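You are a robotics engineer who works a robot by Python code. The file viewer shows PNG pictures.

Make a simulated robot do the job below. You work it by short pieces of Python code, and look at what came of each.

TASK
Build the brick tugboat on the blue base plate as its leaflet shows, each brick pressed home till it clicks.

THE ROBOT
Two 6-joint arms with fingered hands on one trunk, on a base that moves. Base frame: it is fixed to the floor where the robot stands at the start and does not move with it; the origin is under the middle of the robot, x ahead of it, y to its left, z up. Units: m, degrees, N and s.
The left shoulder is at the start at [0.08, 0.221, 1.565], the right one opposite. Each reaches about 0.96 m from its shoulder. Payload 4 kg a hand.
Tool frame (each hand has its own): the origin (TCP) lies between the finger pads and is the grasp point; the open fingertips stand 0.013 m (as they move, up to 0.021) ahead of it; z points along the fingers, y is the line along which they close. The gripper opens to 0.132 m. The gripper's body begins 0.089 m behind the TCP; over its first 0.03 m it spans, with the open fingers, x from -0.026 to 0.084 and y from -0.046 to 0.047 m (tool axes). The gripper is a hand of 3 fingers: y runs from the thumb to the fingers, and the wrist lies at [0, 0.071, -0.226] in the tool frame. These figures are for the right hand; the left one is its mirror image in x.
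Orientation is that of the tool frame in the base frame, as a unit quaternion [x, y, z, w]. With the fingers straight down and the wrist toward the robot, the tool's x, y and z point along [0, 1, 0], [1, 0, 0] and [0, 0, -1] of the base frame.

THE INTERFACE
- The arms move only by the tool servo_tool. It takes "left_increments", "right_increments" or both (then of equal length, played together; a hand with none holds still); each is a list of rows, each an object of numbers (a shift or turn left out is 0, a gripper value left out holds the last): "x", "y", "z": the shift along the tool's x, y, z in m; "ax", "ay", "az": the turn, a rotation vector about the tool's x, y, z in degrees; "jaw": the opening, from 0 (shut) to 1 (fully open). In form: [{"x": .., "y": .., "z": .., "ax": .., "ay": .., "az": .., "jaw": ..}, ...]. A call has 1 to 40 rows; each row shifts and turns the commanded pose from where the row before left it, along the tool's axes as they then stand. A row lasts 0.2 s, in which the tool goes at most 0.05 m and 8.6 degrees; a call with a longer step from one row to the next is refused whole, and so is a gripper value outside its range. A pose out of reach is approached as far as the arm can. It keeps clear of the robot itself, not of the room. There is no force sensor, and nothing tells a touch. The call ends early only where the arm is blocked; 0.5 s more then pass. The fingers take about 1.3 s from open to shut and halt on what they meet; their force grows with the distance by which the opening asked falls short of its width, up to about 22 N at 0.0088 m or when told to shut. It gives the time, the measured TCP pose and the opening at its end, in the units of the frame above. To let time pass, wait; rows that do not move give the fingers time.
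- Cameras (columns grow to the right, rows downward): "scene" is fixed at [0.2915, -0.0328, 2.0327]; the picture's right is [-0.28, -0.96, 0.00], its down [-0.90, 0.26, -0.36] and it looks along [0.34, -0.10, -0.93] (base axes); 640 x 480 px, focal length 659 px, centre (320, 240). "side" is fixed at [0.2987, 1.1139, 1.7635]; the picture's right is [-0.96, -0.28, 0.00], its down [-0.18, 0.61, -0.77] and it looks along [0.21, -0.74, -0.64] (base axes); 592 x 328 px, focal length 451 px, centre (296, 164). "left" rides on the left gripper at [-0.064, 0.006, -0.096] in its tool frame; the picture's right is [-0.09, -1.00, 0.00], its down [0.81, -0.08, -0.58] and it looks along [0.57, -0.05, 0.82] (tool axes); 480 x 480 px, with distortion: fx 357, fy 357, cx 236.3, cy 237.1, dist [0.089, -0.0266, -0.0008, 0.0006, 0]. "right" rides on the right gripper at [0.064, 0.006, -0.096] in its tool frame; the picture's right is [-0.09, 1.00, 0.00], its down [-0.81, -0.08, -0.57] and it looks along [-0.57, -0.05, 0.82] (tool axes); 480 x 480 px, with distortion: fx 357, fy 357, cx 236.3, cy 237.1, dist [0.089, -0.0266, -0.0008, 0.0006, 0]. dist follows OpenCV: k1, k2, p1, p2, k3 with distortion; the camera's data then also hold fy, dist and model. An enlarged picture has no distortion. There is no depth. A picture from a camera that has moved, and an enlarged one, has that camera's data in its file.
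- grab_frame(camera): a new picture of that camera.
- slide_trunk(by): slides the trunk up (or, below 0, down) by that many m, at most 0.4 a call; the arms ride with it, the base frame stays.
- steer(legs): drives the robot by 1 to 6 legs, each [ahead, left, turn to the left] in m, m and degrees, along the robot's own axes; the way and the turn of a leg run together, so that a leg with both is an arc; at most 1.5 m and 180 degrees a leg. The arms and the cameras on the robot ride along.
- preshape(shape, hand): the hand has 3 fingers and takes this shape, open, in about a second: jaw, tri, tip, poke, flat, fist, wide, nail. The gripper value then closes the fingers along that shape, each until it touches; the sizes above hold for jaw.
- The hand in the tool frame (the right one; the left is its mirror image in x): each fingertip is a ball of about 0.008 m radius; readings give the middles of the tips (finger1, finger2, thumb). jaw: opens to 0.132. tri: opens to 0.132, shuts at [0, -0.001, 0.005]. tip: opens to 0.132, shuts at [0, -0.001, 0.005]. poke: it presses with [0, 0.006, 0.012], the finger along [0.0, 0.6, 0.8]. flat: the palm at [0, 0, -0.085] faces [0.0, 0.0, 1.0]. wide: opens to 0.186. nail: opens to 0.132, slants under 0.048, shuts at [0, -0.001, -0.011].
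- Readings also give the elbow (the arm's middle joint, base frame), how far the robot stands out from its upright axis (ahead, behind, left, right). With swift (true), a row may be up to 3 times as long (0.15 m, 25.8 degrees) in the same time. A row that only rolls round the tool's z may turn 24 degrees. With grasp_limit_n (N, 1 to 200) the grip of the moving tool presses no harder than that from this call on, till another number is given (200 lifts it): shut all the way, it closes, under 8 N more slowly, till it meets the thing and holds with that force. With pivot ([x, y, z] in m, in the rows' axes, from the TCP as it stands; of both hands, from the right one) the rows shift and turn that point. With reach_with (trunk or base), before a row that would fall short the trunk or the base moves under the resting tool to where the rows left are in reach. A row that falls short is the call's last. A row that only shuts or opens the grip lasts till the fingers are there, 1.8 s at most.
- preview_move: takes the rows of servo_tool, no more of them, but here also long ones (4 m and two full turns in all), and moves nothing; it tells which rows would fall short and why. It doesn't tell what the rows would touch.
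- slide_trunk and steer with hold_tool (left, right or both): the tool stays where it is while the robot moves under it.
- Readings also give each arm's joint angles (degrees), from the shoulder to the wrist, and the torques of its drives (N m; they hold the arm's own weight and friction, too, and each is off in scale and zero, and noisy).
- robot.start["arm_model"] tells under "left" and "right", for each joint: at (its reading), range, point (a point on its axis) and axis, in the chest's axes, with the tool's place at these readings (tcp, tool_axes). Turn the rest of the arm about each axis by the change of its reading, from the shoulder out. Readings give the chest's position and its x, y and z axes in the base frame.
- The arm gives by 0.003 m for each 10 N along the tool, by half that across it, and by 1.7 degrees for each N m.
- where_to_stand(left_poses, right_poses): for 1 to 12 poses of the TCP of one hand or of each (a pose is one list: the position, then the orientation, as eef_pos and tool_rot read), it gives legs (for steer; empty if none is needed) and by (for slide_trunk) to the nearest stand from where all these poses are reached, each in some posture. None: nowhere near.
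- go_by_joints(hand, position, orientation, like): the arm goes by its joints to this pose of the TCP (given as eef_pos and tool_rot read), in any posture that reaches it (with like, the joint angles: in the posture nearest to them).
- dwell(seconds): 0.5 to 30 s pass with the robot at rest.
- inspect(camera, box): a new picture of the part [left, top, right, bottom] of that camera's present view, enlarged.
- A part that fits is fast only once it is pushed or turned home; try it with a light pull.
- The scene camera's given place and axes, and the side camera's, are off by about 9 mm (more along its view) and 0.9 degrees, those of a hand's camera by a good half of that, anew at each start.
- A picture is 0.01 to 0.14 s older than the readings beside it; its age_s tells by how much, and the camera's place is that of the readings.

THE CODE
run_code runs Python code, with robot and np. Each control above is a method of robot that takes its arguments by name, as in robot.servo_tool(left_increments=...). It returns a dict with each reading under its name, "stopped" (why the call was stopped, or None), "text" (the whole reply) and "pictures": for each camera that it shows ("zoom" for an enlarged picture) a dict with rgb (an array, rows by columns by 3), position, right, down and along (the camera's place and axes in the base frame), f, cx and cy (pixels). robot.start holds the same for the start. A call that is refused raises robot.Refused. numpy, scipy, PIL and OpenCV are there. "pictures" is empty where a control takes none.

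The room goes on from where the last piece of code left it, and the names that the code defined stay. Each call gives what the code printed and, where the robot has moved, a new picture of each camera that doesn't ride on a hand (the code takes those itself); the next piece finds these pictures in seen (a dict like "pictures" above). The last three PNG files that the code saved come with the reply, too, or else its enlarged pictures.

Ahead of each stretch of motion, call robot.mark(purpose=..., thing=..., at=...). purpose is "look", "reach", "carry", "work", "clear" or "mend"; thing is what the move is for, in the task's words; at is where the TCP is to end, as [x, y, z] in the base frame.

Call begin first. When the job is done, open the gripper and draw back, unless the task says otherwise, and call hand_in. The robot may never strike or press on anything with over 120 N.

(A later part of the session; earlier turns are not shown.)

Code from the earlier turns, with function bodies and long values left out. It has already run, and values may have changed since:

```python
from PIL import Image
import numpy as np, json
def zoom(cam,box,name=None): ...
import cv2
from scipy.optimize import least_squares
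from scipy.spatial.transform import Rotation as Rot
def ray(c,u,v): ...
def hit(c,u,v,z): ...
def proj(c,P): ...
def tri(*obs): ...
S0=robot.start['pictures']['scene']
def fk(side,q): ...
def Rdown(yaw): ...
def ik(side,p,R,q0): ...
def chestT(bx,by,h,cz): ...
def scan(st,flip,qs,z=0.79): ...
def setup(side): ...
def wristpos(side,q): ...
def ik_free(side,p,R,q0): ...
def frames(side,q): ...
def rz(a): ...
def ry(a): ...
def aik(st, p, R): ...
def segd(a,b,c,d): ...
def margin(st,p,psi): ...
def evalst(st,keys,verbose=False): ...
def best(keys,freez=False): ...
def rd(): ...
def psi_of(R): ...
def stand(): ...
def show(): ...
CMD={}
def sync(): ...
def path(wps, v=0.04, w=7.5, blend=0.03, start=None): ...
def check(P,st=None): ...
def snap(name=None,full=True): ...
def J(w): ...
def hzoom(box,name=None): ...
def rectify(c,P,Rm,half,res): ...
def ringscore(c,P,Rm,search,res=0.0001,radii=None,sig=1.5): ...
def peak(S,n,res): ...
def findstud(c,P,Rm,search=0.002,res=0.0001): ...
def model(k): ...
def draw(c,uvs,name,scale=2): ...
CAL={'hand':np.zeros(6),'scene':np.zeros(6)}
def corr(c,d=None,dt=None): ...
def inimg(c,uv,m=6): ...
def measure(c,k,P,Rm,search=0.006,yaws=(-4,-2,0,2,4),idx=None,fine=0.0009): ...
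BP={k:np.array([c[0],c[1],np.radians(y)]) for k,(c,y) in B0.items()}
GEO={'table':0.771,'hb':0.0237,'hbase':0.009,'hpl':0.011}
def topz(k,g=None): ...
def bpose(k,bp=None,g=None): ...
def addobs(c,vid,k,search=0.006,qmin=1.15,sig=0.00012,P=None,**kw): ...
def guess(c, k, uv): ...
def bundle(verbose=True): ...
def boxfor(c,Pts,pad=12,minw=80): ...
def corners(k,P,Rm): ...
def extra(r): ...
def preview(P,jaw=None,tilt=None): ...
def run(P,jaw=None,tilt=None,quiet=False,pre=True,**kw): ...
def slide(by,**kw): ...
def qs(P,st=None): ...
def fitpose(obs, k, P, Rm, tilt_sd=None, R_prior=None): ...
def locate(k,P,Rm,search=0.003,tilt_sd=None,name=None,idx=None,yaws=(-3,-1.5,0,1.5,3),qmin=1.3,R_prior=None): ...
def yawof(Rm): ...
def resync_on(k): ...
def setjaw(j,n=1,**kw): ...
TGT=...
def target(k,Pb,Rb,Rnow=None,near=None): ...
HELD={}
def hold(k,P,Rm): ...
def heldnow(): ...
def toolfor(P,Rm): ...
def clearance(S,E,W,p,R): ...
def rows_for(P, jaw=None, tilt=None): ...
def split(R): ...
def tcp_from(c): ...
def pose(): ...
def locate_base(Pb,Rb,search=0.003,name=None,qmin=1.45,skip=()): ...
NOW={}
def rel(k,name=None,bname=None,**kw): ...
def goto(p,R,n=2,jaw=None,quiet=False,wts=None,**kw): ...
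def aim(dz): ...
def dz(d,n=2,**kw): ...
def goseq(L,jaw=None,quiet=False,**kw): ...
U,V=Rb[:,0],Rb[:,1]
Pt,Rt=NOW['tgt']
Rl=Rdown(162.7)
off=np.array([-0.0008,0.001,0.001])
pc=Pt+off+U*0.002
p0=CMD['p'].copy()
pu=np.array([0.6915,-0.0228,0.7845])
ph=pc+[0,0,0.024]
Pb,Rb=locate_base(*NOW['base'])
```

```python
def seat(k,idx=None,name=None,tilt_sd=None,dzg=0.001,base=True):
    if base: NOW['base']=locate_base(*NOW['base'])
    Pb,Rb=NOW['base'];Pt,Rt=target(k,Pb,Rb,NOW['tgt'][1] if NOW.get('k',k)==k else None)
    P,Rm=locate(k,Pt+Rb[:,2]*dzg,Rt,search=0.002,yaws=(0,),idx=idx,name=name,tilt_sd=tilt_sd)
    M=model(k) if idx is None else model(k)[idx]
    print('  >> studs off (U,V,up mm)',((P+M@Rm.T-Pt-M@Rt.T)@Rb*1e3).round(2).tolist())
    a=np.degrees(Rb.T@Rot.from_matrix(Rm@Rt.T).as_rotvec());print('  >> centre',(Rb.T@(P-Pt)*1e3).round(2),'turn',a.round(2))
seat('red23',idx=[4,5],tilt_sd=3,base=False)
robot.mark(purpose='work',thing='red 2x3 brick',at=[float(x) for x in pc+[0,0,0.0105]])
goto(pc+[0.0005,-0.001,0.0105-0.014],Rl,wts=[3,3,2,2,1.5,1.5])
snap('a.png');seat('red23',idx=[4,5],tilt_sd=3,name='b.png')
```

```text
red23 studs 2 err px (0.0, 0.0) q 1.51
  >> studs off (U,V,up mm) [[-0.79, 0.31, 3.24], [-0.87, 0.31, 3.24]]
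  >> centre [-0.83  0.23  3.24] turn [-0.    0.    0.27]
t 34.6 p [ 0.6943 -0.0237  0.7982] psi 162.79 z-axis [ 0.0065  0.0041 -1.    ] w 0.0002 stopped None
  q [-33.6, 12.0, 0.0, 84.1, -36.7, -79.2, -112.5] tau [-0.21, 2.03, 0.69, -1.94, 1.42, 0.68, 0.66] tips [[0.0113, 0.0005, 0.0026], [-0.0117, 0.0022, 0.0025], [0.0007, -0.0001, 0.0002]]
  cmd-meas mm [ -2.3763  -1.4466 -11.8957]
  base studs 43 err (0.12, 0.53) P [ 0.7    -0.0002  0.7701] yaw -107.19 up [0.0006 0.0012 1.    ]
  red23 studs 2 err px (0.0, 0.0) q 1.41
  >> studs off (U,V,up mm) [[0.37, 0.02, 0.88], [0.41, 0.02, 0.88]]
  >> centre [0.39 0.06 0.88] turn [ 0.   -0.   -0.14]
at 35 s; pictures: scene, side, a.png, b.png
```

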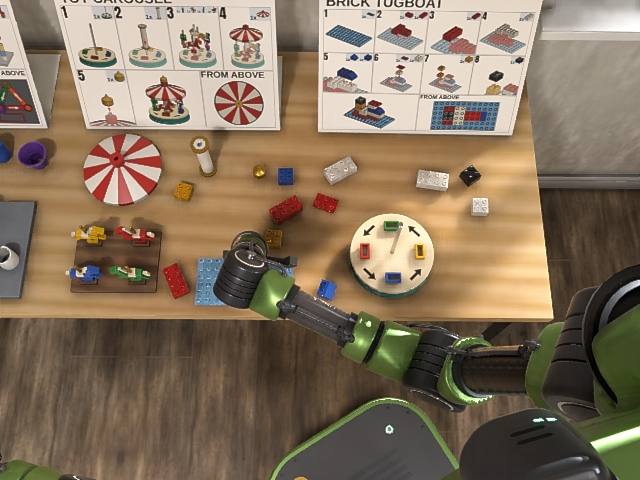

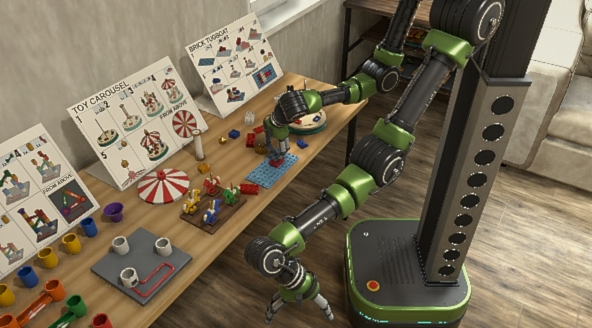

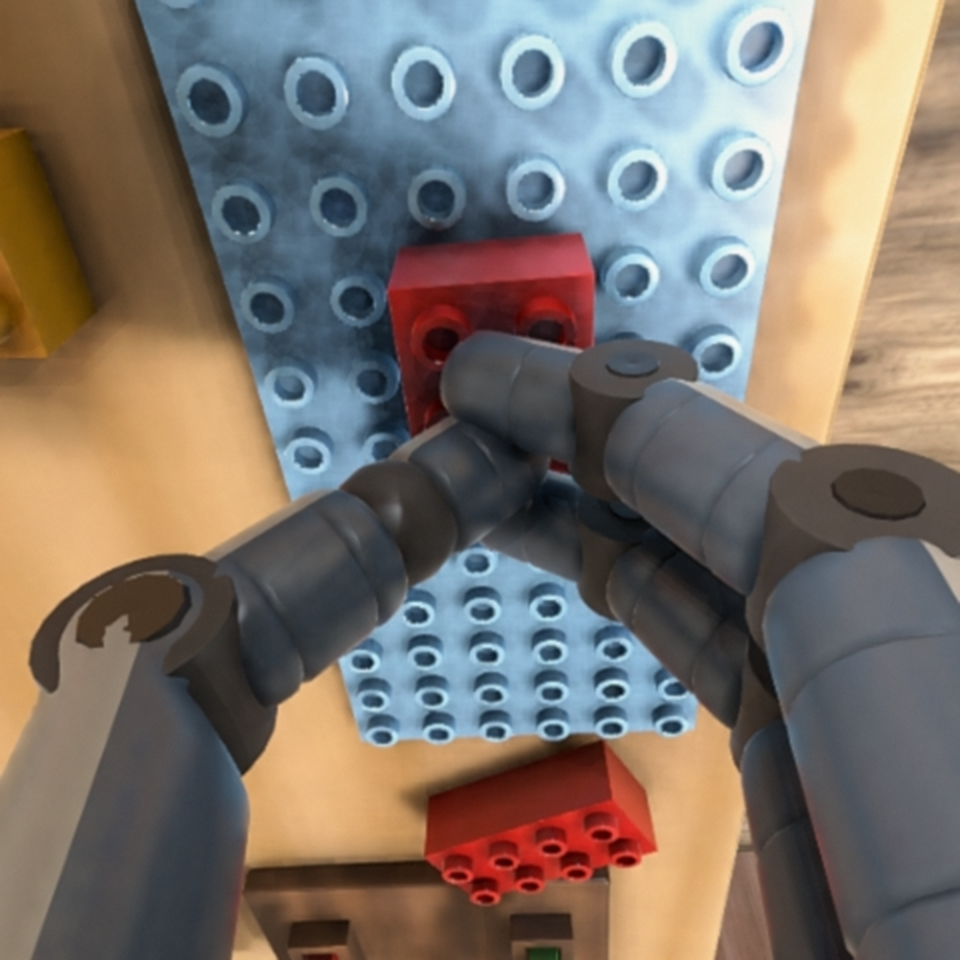

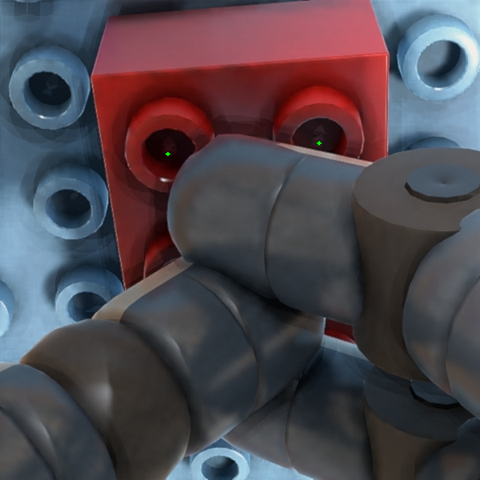

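```python
dz(-0.005,2);seat('red23',idx=[4,5],tilt_sd=3)
pg=Pt+np.array([-0.0012,-0.0005,0.0005])
robot.mark(purpose='work',thing='red 2x3 brick',at=[float(x) for x in pg])
p0=CMD['p'].copy();ph=pg+[0,0,0.016]
goseq([(p0+(ph-p0)*0.4,Rl),(p0+(ph-p0)*0.8,Rl),(ph,Rl),(ph,Rl,J(0.044))])
snap('a.png');seat('red23',name='b.png')
```

```text
t 35.3 p [ 0.6952 -0.0242  0.7984] psi 162.79 z-axis [ 0.0108  0.0037 -0.9999] w 0.0002 stopped None
  q [-33.6, 12.1, 0.0, 83.8, -36.8, -79.1, -112.3] tau [-1.79, -0.67, 0.55, -5.32, 2.14, 0.85, 0.92] tips [[0.0116, 0.0015, 0.0027], [-0.0117, 0.0022, 0.0025], [0.0007, -0.0001, 0.0002]]
  cmd-meas mm [ -3.2921  -1.0084 -17.0812]
  base studs 41 err (0.11, 0.43) P [ 0.7008 -0.0006  0.7706] yaw -107.20 up [-0.0016  0.0011  1.    ]
  red23 studs 2 err px (0.0, 0.0) q 1.39
  >> studs off (U,V,up mm) [[0.36, 0.03, 0.81], [0.39, 0.03, 0.81]]
  >> centre [0.37 0.06 0.81] turn [ 0.   -0.   -0.11]
t 37.0 p [ 0.6933 -0.023   0.8046] psi 162.76 z-axis [-0.0005 -0.0011 -1.    ] w 0.0431 stopped None
  q [-33.8, 11.9, 0.0, 85.6, -36.5, -80.8, -113.2] tau [0.5, 14.16, 0.61, 7.24, -0.61, 0.23, 0.1] tips [[0.0121, 0.0304, 0.0066], [-0.0118, 0.0302, 0.0049], [0.0005, -0.0305, 0.0045]]
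  cmd-meas mm [-1.6549 -0.7195  0.6887]
  base studs 49 err (0.09, 0.76) P [ 0.7    -0.0005  0.7704] yaw -107.18 up [0.0006 0.0016 1.    ]
  red23 studs 6 err px (0.04, 0.1) q 1.52
  >> studs off (U,V,up mm) [[-0.26, 0.01, -0.27], [-0.26, 0.01, -0.31], [-0.26, 0.0, -0.3], [-0.26, 0.0, -0.34], [-0.26, -0.0, -0.33], [-0.26, -0.0, -0.38]]
  >> centre [-0.26  0.   -0.32] turn [-0.15  0.12 -0.01]
at 37 s; pictures: scene, side, a.png, b.png
```

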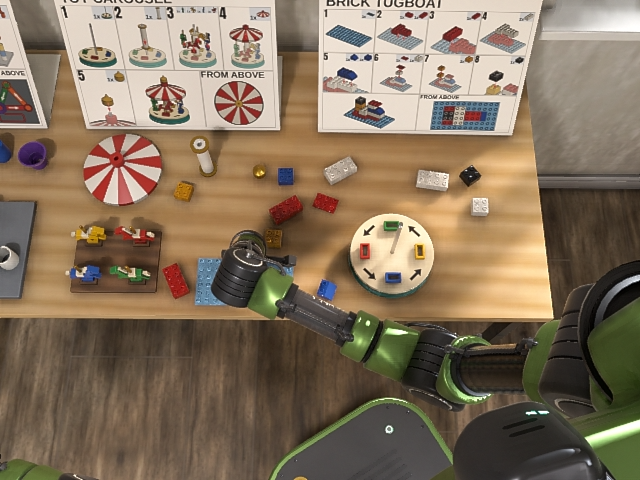

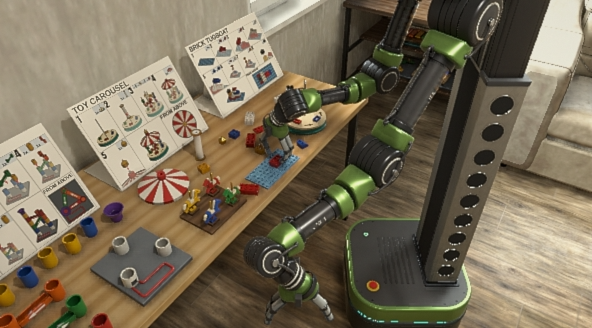

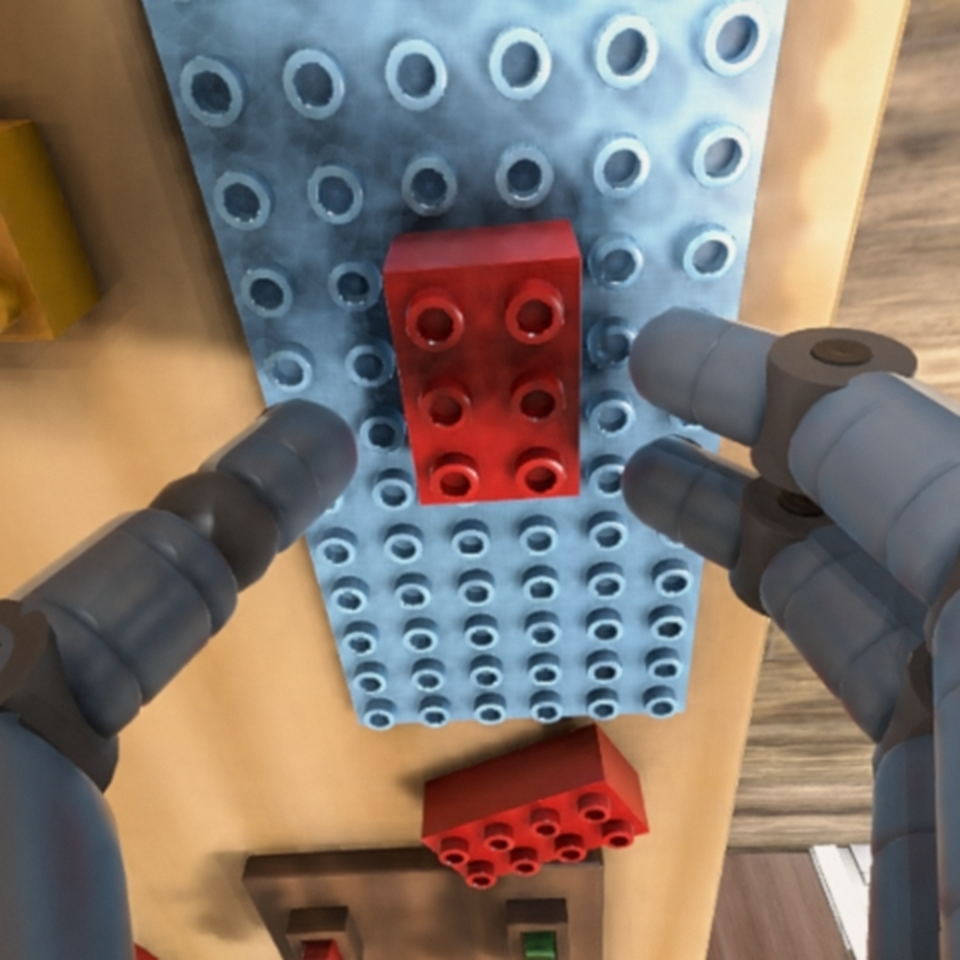

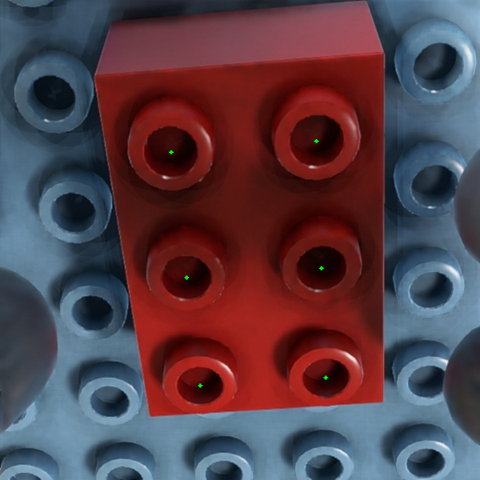

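```python
goto(pg+[0,0,-0.001],Rl,2,quiet=True)
setjaw(0,grasp_limit_n=4)
seat('red23')
dz(0.004,2)
snap('a.png');seat('red23')
```

```text
t 39.7 p [ 0.6915 -0.0241  0.787 ] psi 162.66 z-axis [ 0.0008 -0.0004 -1.    ] w 0.0274 stopped None
  q [-33.9, 11.8, 0.0, 82.9, -36.9, -78.6, -111.4] tau [0.09, 13.86, 0.41, 7.99, -0.69, 0.22, 0.05] tips [[0.0126, 0.0215, 0.0047], [-0.0121, 0.0216, 0.0059], [-0.0002, -0.0231, 0.0035]]
{}
  base studs 45 err (0.08, 0.81) P [ 0.6992 -0.001   0.7703] yaw -107.16 up [-0.0004  0.0017  1.    ]
  red23 studs 6 err px (0.08, 0.4) q 1.51
  >> studs off (U,V,up mm) [[-0.21, 0.01, -0.19], [-0.2, 0.01, -0.22], [-0.21, -0.0, -0.19], [-0.2, -0.0, -0.22], [-0.21, -0.01, -0.19], [-0.2, -0.01, -0.23]]
  >> centre [-0.21 -0.   -0.21] turn [-0.12  0.02 -0.03]
t 40.6 p [ 0.6918 -0.0227  0.7922] psi 162.69 z-axis [-0.001  -0.0011 -1.    ] w 0.0274 stopped None
  q [-34.1, 11.7, 0.0, 83.6, -36.8, -79.2, -111.8] tau [0.53, 14.97, 0.91, 7.95, -0.62, 0.06, 0.03] tips [[0.0126, 0.0215, 0.0047], [-0.0121, 0.0216, 0.0059], [-0.0002, -0.0231, 0.0035]]
  cmd-meas mm [-0.1697 -1.0922  0.1018]
  base studs 20 err (0.04, 0.15) P [0.6993 0.0001 0.7746] yaw -107.01 up [0.0081 0.0328 0.9994]
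  red23 studs 6 err px (0.09, 0.45) q 1.51
  >> studs off (U,V,up mm) [[-0.21, 0.02, -0.12], [-0.2, 0.02, -0.15], [-0.21, 0.02, -0.13], [-0.2, 0.02, -0.15], [-0.21, 0.02, -0.13], [-0.2, 0.02, -0.15]]
  >> centre [-0.21  0.02 -0.14] turn [-0.08  0.01 -0.01]
at 41 s; pictures: scene, side, a.png
```

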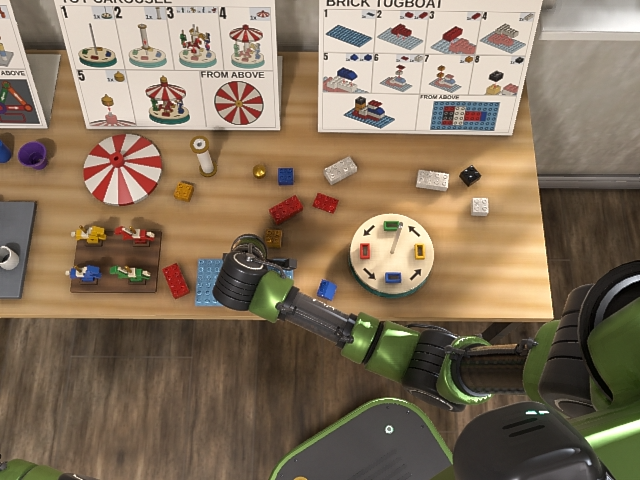

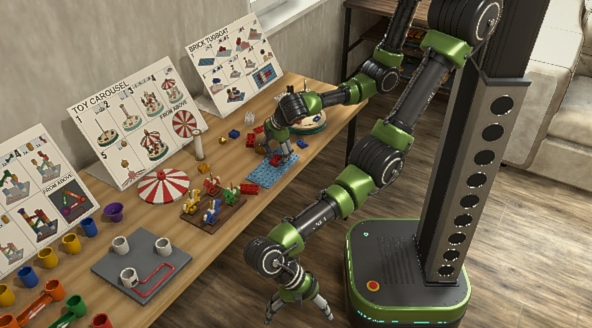

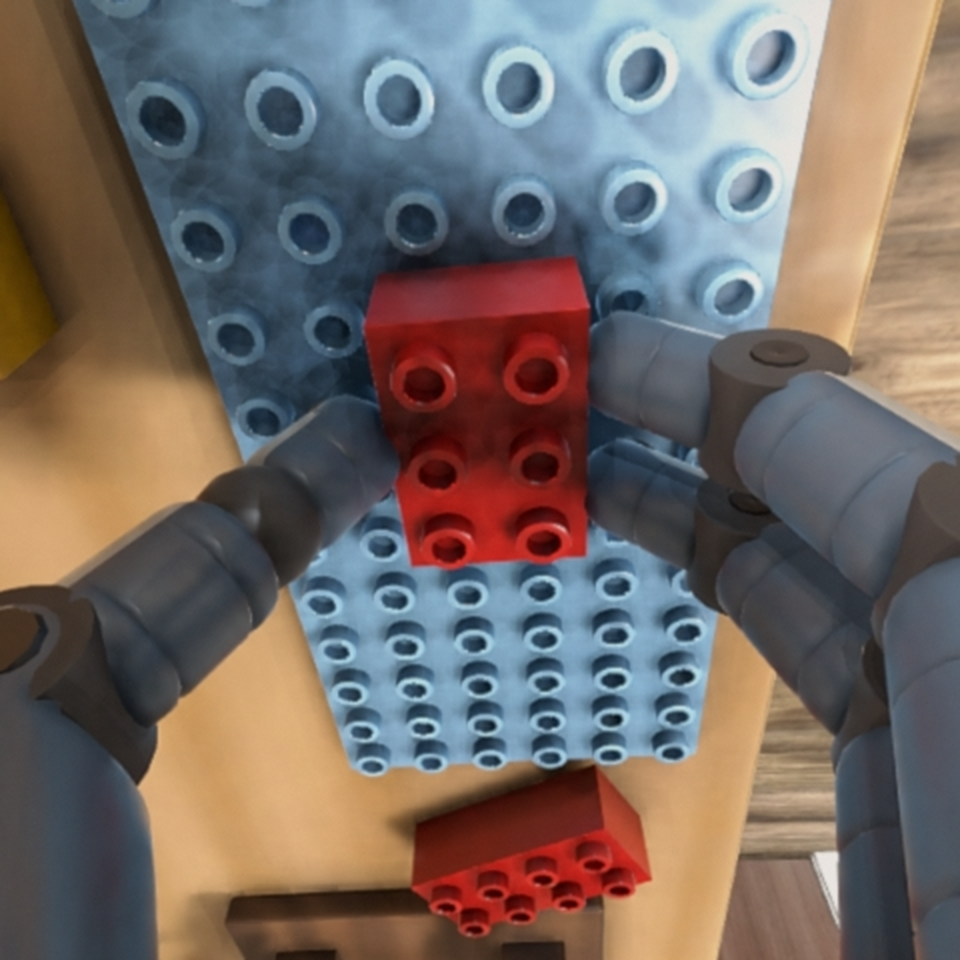

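```python
def leave(down=0.0045,w=0.042):
    p=CMD['p']+[0,0,-down];R=CMD['R']
    goseq([(CMD['p']+[0,0,-down/2],R),(p,R),(p,R,J(w))],quiet=True,grasp_limit_n=200)
def gpose(k,psi,dx=0.0,dzg=0.0):
    P,Rm=bpose(k);a=np.degrees(BP[k][2]);ps=a+90*np.round((psi-a)/90)
    return P+Rdown(ps)[:,0]*dx+[0,0,dzg],ps
robot.mark(purpose='clear',thing='red 2x3 brick',at=[float(x) for x in CMD['p']+[0,0,-0.0045]])
leave()
pgr,psg=gpose('redB',105,dx=-0.001)
CMD['p']=pose()[0]
P=path([(CMD['p']+[0,0,0.045],162),(pgr+[0,0,0.06],psg+4),(pgr+[0,0,0.028],psg)],v=0.035,blend=0.03);check(P)
robot.mark(purpose='reach',thing='red 2x4 brick',at=[float(x) for x in pgr])
run(P,jaw=lambda f:J(0.042+0.034*min(1,f*1.6)))
c=snap('a.png');resync_on('redB');
```

```text
rows 11 min margin (np.float64(14.5), array([ 0.8163, -0.1141,  0.8399]), 112, array([ -17.,   28.,   67.,  -40., -100.,  -86.])) min clearance 0.125
t 44.7 p [ 0.8261 -0.1191  0.8117] psi 104.85 z-axis [-0.0032  0.0049 -1.    ] w 0.0751 stopped None
  q [-16.4, 30.6, 0.0, 59.0, -38.5, -100.1, -76.7] tau [0.6, 20.51, 0.7, 6.78, -0.62, -0.05, 0.12] tips [[0.0122, 0.0455, 0.0049], [-0.0121, 0.0446, 0.0051], [0.0002, -0.047, 0.0041]]
  cmd-meas mm [-0.2674 -2.019  -0.8353]
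  redB studs 8 err px (0.05, 0.13) q 1.53
  true-cmd mm [-0.5746  0.667   1.0338] yaw diff -0.1
at 45 s; pictures: scene, side, a.png
```

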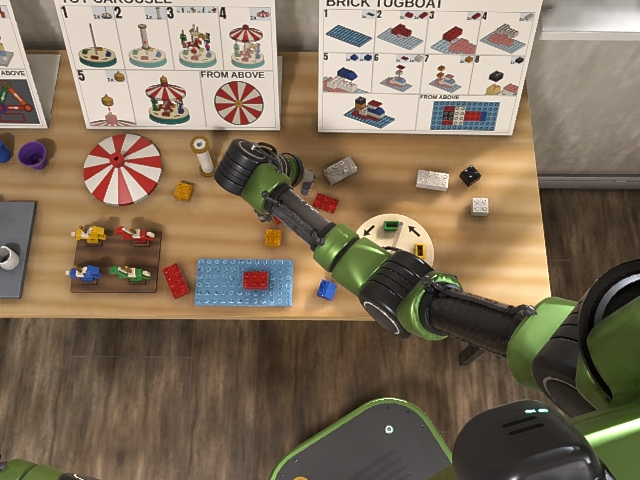

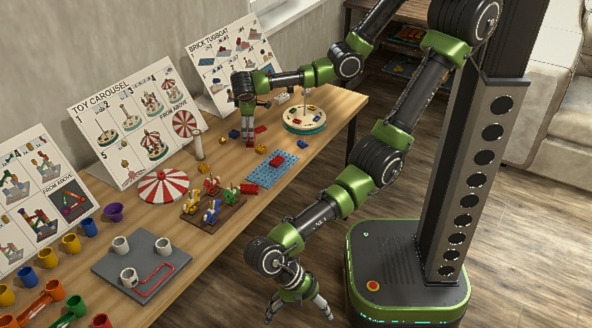

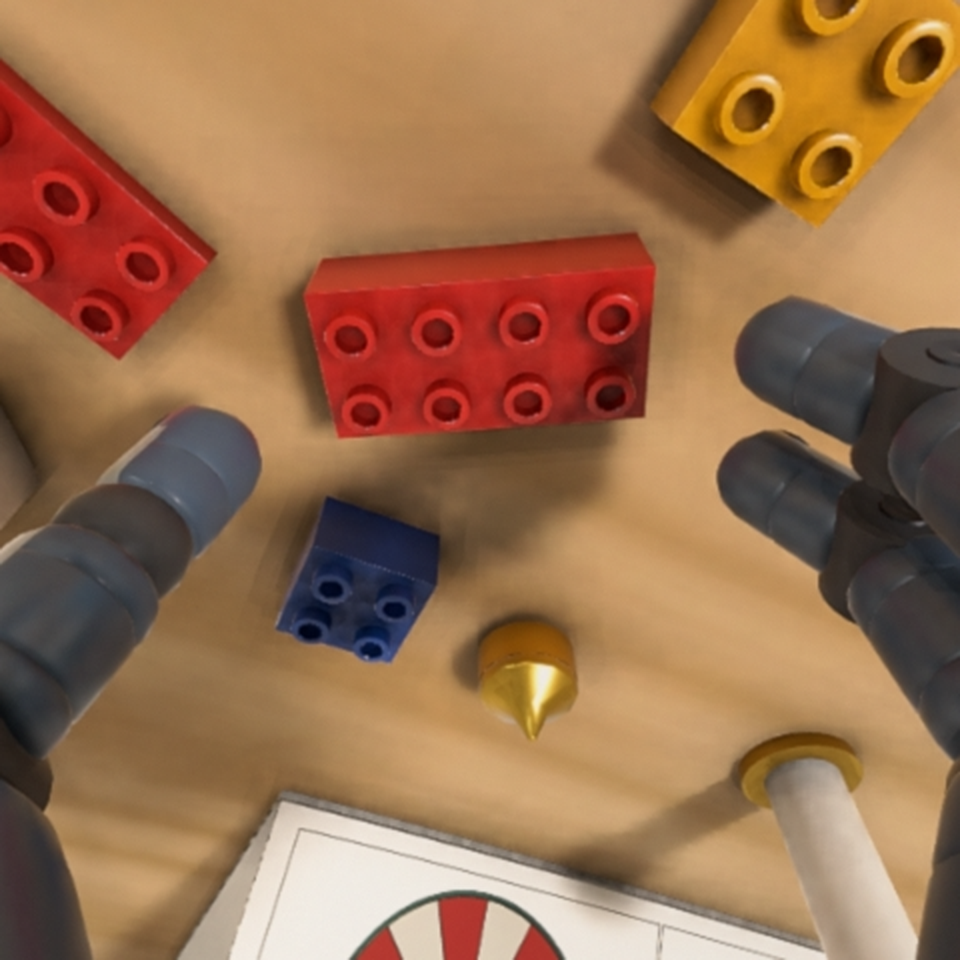

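```python
def addview(vid,ks):
    c=snap()
    for k in ks:
        z=hzoom(boxfor(c,corners(k,*bpose(k))));addobs(z,vid,k,search=0.003,qmin=1.4,yaws=(0,))
addview(6,['redB','orA','blue','plate23']);bundle(False);print(CAL['hand'][:3]*1e3,np.degrees(CAL['hand'][3:]),GEO)
def grasp(k,psi,dx=0.0,dzg=0.0,w=None,lim=200,name='a.png'):
    resync_on(k);pg,ps=gpose(k,psi,dx,dzg)
    run(path([(pg,ps)],v=0.015),jaw=None if w is None else J(w),quiet=True)
    P,Rm=locate(k,*bpose(k));print(' before closing');hold(k,P,Rm)
    setjaw(0,grasp_limit_n=lim)
    snap(name);P,Rm=locate(k,P,Rm);hold(k,P,Rm)
grasp('redB',105,dx=-0.0008,dzg=0.0005,w=0.073)
```

```text
redB 6 8 of 8 [1.93 1.92 1.97 2.05 2.02 2.03 1.95 1.98]
orA 6 3 of 3 [1.69 1.7  1.75]
blue 6 4 of 4 [2.18 2.17 2.17 2.13]
plate23 6 3 of 3 [2.08 2.   2.08]
[-2.3422 -0.9742  3.4519] [-0.5148 -0.1586 -0.6866] {'table': np.float64(0.7586797511404189), 'hb': 0.0237, 'hbase': np.float64(0.01091166545481417), 'hpl': np.float64(0.010917002899649836)}
  redB studs 8 err px (0.05, 0.11) q 1.57
  true-cmd mm [ 0.4387  0.765  -0.2177] yaw diff -0.06
  redB studs 8 err px (0.02, 0.06) q 1.61
 before closing
  in tool mm [ 0.4173  0.6185 -0.7422] up in tool [ 0.0023  0.0022 -1.    ] x axis in tool [ 0.0024 -1.     -0.0021]
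t 47.2 p [ 0.8269 -0.1214  0.7818] psi 104.80 z-axis [-0.0022  0.0044 -1.    ] w 0.0578 stopped None
  q [-16.3, 31.7, 0.0, 52.2, -38.0, -95.5, -73.3] tau [0.72, 20.23, 0.45, 6.66, -0.69, -0.19, -0.01] tips [[0.0116, 0.0379, 0.0054], [-0.0125, 0.0391, 0.0048], [0.0002, -0.0371, 0.004]]
{}
  redB studs 8 err px (0.04, 0.06) q 1.56
  in tool mm [ 0.4377  0.3672 -1.3287] up in tool [ 0.0006  0.011  -0.9999] x axis in tool [ 0.0002 -0.9999 -0.011 ]
at 47 s; pictures: scene, side, a.png
```

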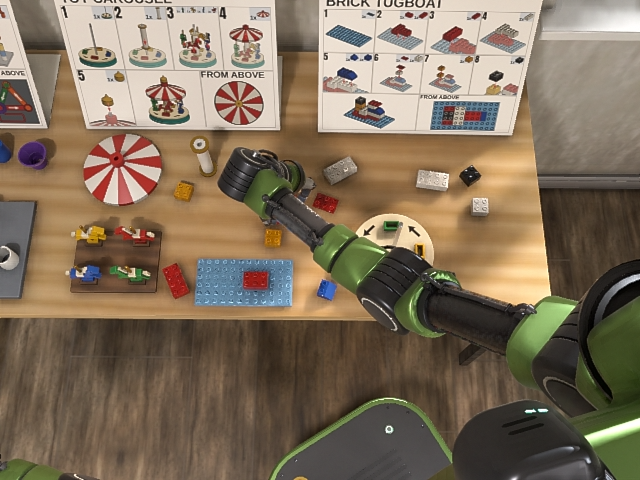

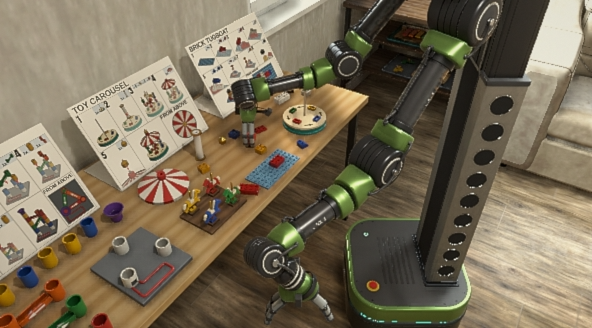

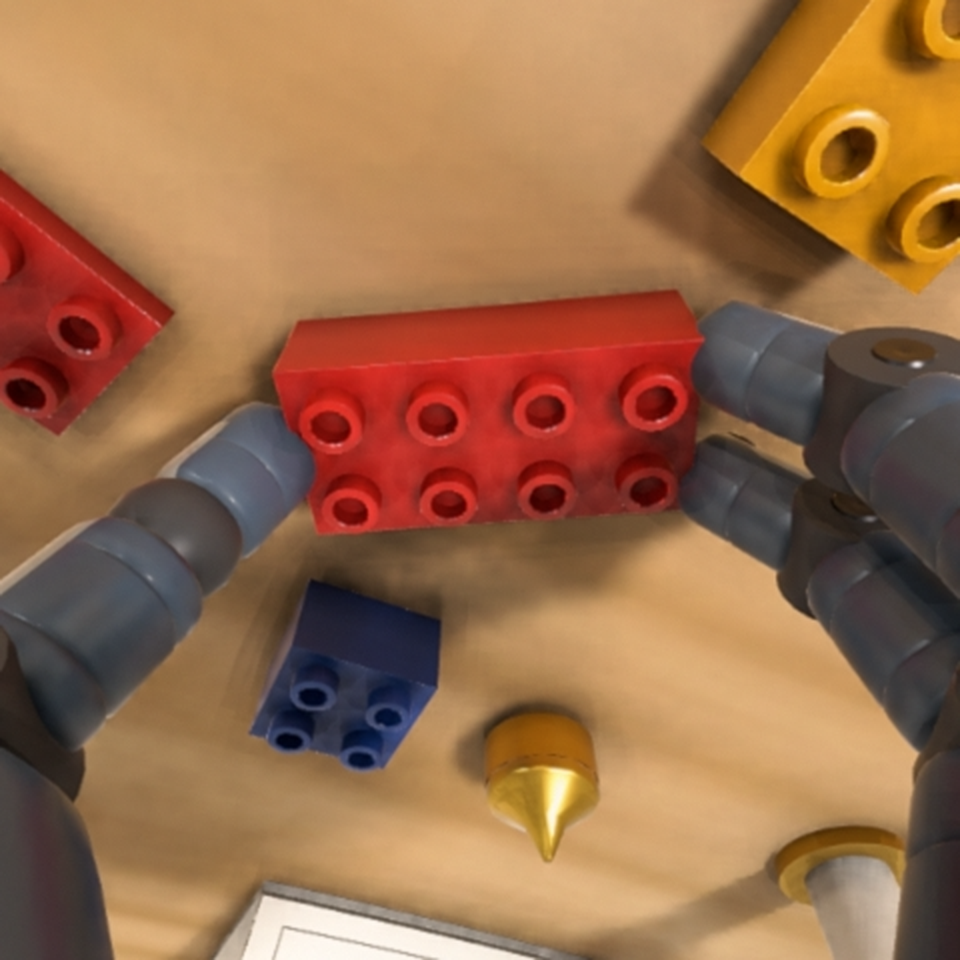

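```python
def scene_fit(k,skip=(),search=0.003,name=None):
    P,Rm=bpose(k);uv=proj(corr(S0),P)[0];z=zoom('scene',[int(uv[0])-53,int(uv[1])-40,int(uv[0])+54,int(uv[1])+40],name);cc=corr(z);M=model(k)
    m=[x for x in measure(cc,k,P,Rm,search,yaws=(-1,-.5,0,.5,1),idx=[i for i in range(len(M)) if (i//6,i%6) not in skip]) if x[2]>1.45]
    f=lambda x:np.concatenate([proj(cc,np.array([x[0],x[1],P[2]])+rz(x[2])@M[i])[0]-u for i,u,q in m])
    s=least_squares(f,BP[k],loss='soft_l1',f_scale=0.4,x_scale=1e-3)
    print('  scene',k,len(m),'shift mm',((s.x-BP[k])[:2]*1e3).round(2),'turn',np.degrees(s.x-BP[k])[2].round(2),'err',np.median(abs(s.fun)).round(2))
    BP[k]=s.x
scene_fit('base')
def carry(k,hover=0.010,side=(0,0),zc=None,via=(),v=0.035,go=True):
    Pb,Rb=bpose('base');NOW['base']=(Pb,Rb)
    c=[target(k,Pb,Rb,Rdown(163)@HELD['R'])];Pt,Rt=c[0]
    pt,Rtool=toolfor(Pt+Rb@np.array([side[0],side[1],0]),Rt);ps,tl=split(Rtool);CMD['p']=pose()[0]
    zc=zc or max(pt[2]+0.04,0.83);p0=CMD['p'];ps0=psi_of(CMD['R'])
    P=path([([p0[0],p0[1],zc],ps0+(ps-ps0)*0.05)]+list(via)+[([pt[0],pt[1],zc],ps),(pt+[0,0,hover],ps)],v=v,blend=0.022);check(P)
    if not go: return P
    robot.mark(purpose='carry',thing=NAME[k],at=[float(x) for x in pt])
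    run(P,tilt=tl);snap('a.png');return rel(k)
NAME={'redA':'red 2x4 brick','redB':'red 2x4 brick','whiteA':'white 2x4 brick','whiteB':'white 2x4 brick','blue':'blue 2x2 brick','slope':'blue slope brick','white22':'white 2x2 brick','plate23':'red 2x3 roof plate','orA':'orange 2x2 brick','orB':'orange 2x2 brick','black':'black 2x2 brick'}
carry('redB',hover=0.010,side=(-0.0035,0),zc=0.835);
```

```text
scene base 66 shift mm [-0.25  0.99] turn 0.33 err 0.09
rows 11 min margin (np.float64(15.1), array([ 0.8247, -0.1188,  0.8268]), 108, array([ -16.,   30.,   62.,  -40., -100.,  -81.])) min clearance 0.123
t 50.0 p [0.7052 0.0187 0.7969] psi 163.16 z-axis [-0.0124  0.0032 -0.9999] w 0.0578 stopped None
  q [-35.7, 18.5, 0.0, 75.6, -36.5, -79.1, -110.2] tau [0.57, 16.03, 0.61, 7.59, -0.51, 0.28, 0.02] tips [[0.0116, 0.0379, 0.0054], [-0.0125, 0.0391, 0.0048], [0.0002, -0.0371, 0.004]]
  cmd-meas mm [1.1514 0.9004 0.5552]
  base studs 25 err (0.11, 0.68) P [0.7001 0.0004 0.7692] yaw -107.04 up [-0.0001  0.0019  1.    ]
  redB studs 8 err px (0.08, 0.16) q 1.49
  in tool mm [ 0.3284  0.3586 -1.274 ] up in tool [-0.0019  0.0109 -0.9999] x axis in tool [ 0.0002 -0.9999 -0.0109]
  >> offset U,V,up mm [-2.66 -0.82  9.8 ] turn deg [-0.15 -0.04  0.19]
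at 50 s; pictures: scene, side, a.png
```

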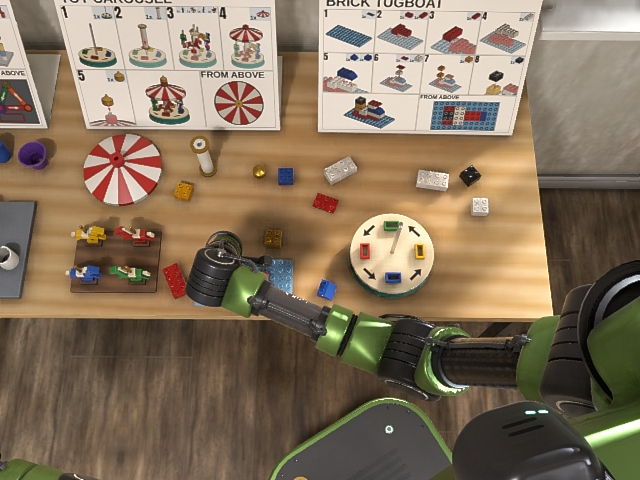

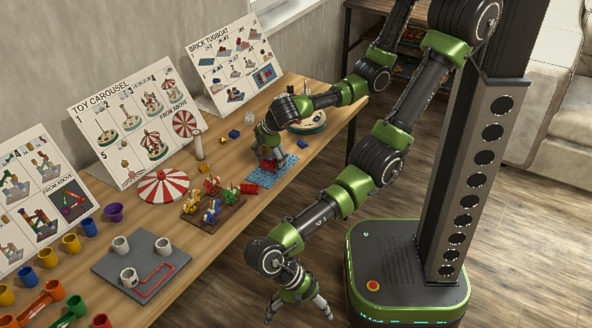

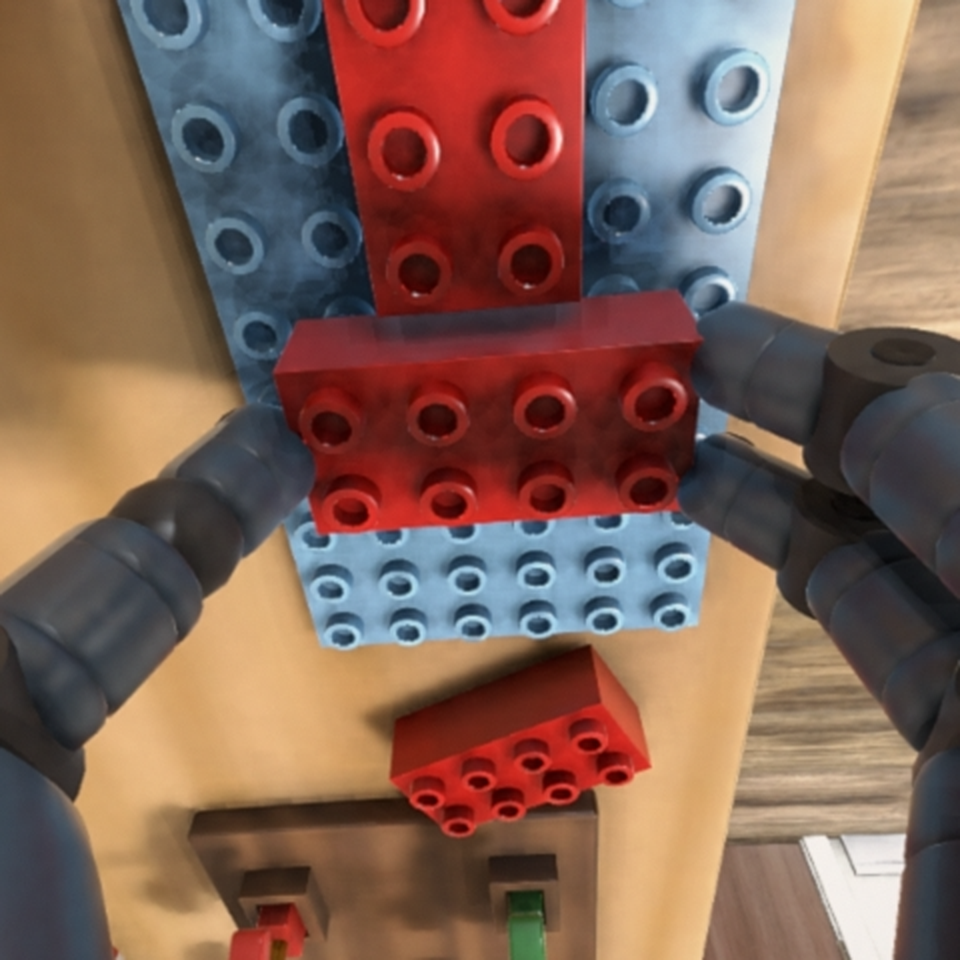

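```python
DONE=['red23']
_model0=model
def model(k):
    if k!='asm': return _model0(k)
    top={}
    for p in _model0('base'): top[(round(p[0]*1e3),round(p[1]*1e3))]=p
    for d in DONE:
        x,y,z,a=TGT[d]
        for p in _model0('blue' if d=='slope' else d)@rz(np.radians(a)).T+[x,y,z]:
            key=(round(p[0]*1e3),round(p[1]*1e3))
            if d=='slope' and p[0]>x: top.pop(key,None)
            else: top[key]=p
    return np.array(list(top.values()))
def locate_base(Pb,Rb,search=0.003,name=None,qmin=1.45,boxes=([40,0,250,210],[200,0,410,210],[110,150,390,430])):
    M=model('asm');zs=[hzoom(b) for b in boxes];ccs=[corr(z) for z in zs]
    for it in range(3):
        obs=[]
        for cc in ccs:
            m=measure(cc,'asm',Pb,Rb,search if it==0 else 0,yaws=(-1,0,1),fine=0.001 if it<2 else 0.0005)
            obs+=[(cc,i,uv) for i,uv,q in m if q>(qmin if it<2 else qmin-0.1)]
        if it>0: obs=[(cc,i,uv) for cc,i,uv in obs if np.linalg.norm(proj(cc,Pb+Rb@M[i])[0]-uv)<(3 if it==1 else 1.2)]
        Pb,Rb,e=fitpose(obs,M,Pb,Rb)
    if name:
        tiles=[]
        for z,cc in zip(zs,ccs):
            im=z['rgb'].copy()
            for c2,i,uv in obs:
                if c2 is cc: cv2.circle(im,(int(uv[0]),int(uv[1])),2,(0,255,0),-1)
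            tiles.append(im)
        Image.fromarray(np.hstack(tiles)).save(name)
    print('  base studs',len(obs),'(on bricks %d)'%sum(M[i][2]>0 for _,i,_ in obs),'err',e,'P',Pb,'yaw %.2f'%yawof(Rb),'up',Rb[:,2])
    return Pb,Rb
def insert(k,du=0.0,dv=0.0,h1=0.0062,h2=0.0015):
    Rb=NOW['base'][1];o=Rb@np.array([du,dv,0]);p1,R1=aim(h1);p2,R2=aim(h2)
    robot.mark(purpose='carry',thing=NAME[k],at=[float(x) for x in aim(0)[0]])
    goseq([((CMD['p']+p1+o)/2,R1),(p1+o,R1),((p1+p2)/2+o,R2),(p2+o,R2)]);snap('a.png');return rel(k)
insert('redB',du=-0.0003);
```

```text
t 51.0 p [0.7056 0.0173 0.7918] psi 162.67 z-axis [-0.0042  0.0017 -1.    ] w 0.0578 stopped None
  q [-35.7, 18.4, 0.0, 74.5, -37.2, -78.4, -108.9] tau [-0.51, 14.27, 0.6, 5.26, -0.16, 0.24, 0.23] tips [[0.0116, 0.0379, 0.0054], [-0.0125, 0.0391, 0.0048], [0.0002, -0.0371, 0.004]]
  cmd-meas mm [ 0.8518 -0.1647 -2.6404]
  base studs 20 (on bricks 4) err (0.09, 0.59) P [0.7003 0.0004 0.7702] yaw -107.01 up [0.0001 0.0011 1.    ]
  redB studs 8 err px (0.06, 0.13) q 1.5
  in tool mm [ 0.3056  0.2251 -1.596 ] up in tool [-0.0113  0.0072 -0.9999] x axis in tool [ 0.0002 -1.     -0.0072]
  >> offset U,V,up mm [-1.39 -0.02  3.97] turn deg [ 0.14 -0.57 -0.34]
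at 51 s; pictures: scene, side, a.png
```

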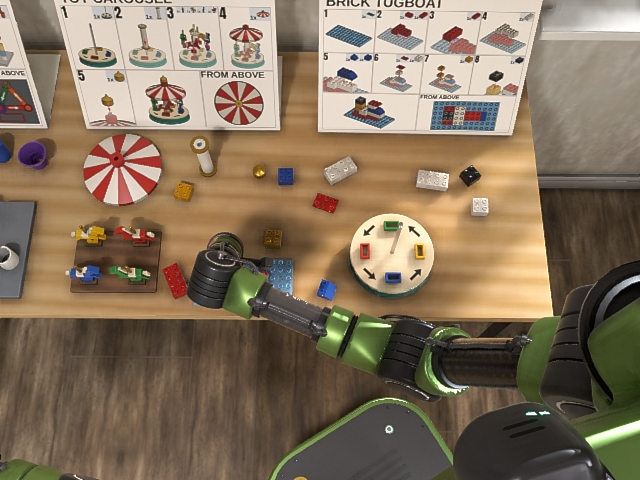

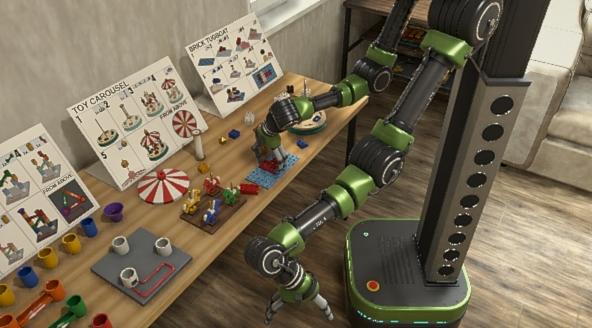

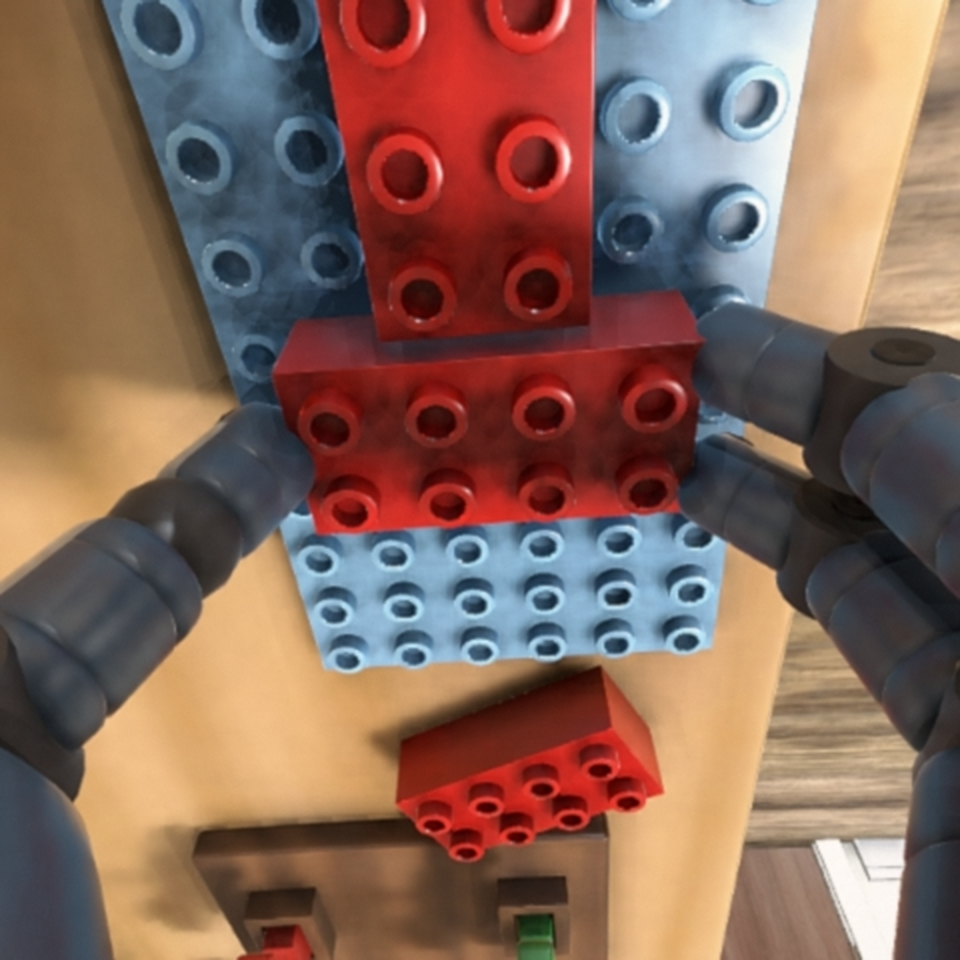

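```python
Rb=NOW['base'][1];U,V=Rb[:,0],Rb[:,1]
R1=Rot.from_rotvec(Rb@np.radians([-0.1,0.2,0.3])).as_matrix()@CMD['R'];p1=CMD['p']+U*0.0013
goseq([(p1+[0,0,0.0015],R1),(p1+[0,0,0.0005],R1),(p1+[0,0,-0.001],R1)]);rel('redB');
```

```text
t 51.9 p [0.7054 0.0169 0.7914] psi 163.05 z-axis [-0.0034  0.0099 -0.9999] w 0.0578 stopped None
  q [-35.5, 18.0, 0.0, 75.1, -36.8, -77.8, -109.3] tau [0.42, 12.36, 0.73, 4.45, -0.2, 0.06, 0.03] tips [[0.0116, 0.0379, 0.0054], [-0.0125, 0.0391, 0.0048], [0.0002, -0.0371, 0.004]]
  cmd-meas mm [ 0.6814 -1.0518 -3.2555]
  base studs 20 (on bricks 4) err (0.08, 0.62) P [0.6999 0.0003 0.77  ] yaw -107.08 up [0.     0.0022 1.    ]
  redB studs 8 err px (0.05, 0.16) q 1.49
  in tool mm [ 0.2477  0.2287 -1.7753] up in tool [-0.0203  0.0059 -0.9998] x axis in tool [ 0.001  -1.     -0.0059]
  >> offset U,V,up mm [-1.21  0.15  4.01] turn deg [-0.05 -0.55  0.06]
at 52 s; pictures: scene, side, 253_zoom.png, 254_zoom.png, 256_zoom.png
```

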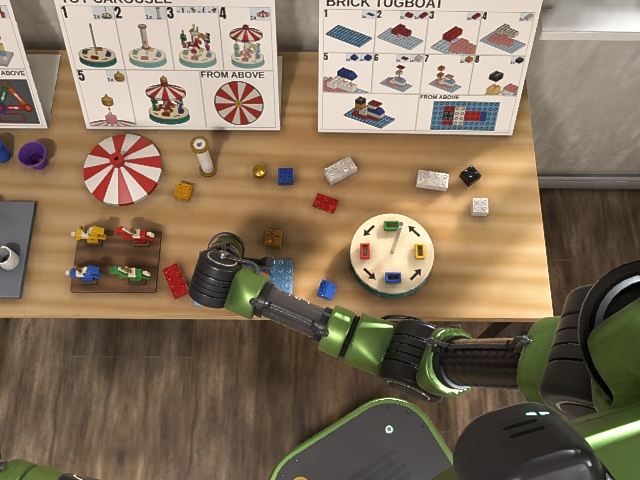

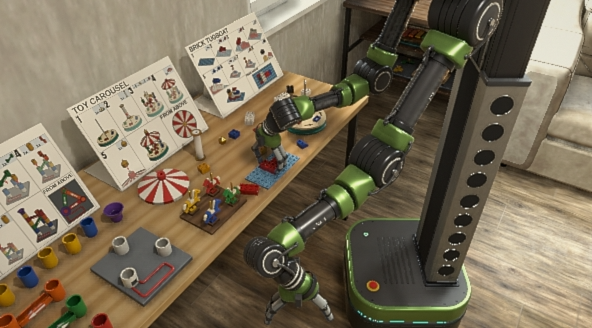

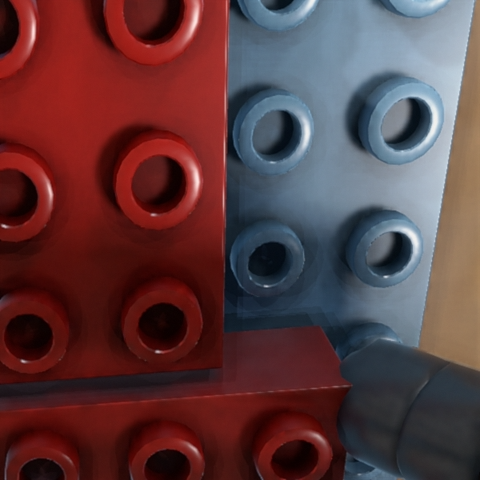

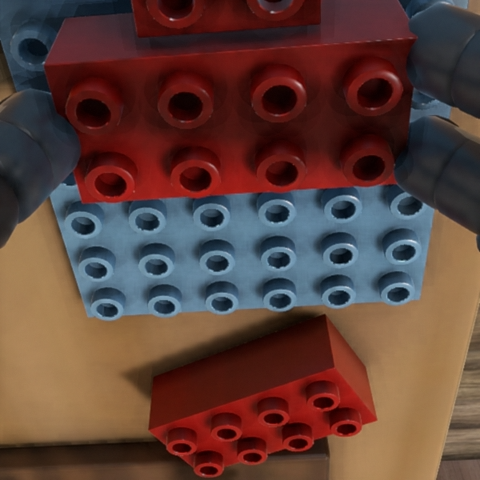

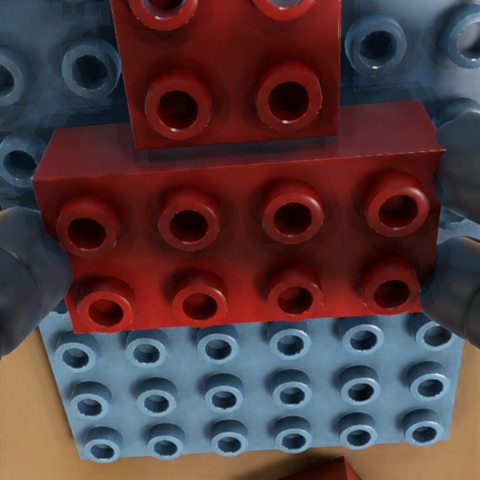

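```python
def small(name='s.png'):
    # one small picture in the reply instead of the enlargements
    Image.fromarray(snap()['rgb']).save(name)
robot.mark(purpose='mend',thing='red 2x4 brick',at=[float(x) for x in CMD['p']+[0,0,0.005]])
dz(0.005,2);rel('redB');small()
```

```text
t 52.8 p [0.7055 0.0158 0.7925] psi 163.09 z-axis [-0.0061  0.008  -0.9999] w 0.0578 stopped None
  q [-35.5, 17.8, 0.0, 75.6, -36.8, -78.2, -109.7] tau [-0.18, 15.21, 0.88, 7.38, -0.55, 0.01, -0.01] tips [[0.0116, 0.0379, 0.0054], [-0.0125, 0.0391, 0.0048], [0.0002, -0.0371, 0.004]]
  cmd-meas mm [0.5857 0.1107 0.6228]
  base studs 22 (on bricks 5) err (0.08, 0.92) P [0.7005 0.0006 0.7697] yaw -107.05 up [0.001  0.0013 1.    ]
  redB studs 8 err px (0.08, 0.17) q 1.42
  in tool mm [ 0.3195  0.2558 -1.3497] up in tool [-0.0055  0.0096 -0.9999] x axis in tool [ 0.0002 -1.     -0.0096]
  >> offset U,V,up mm [0.35 0.13 4.97] turn deg [0.12 0.11 0.13]
at 53 s; pictures: scene, side, s.png
```

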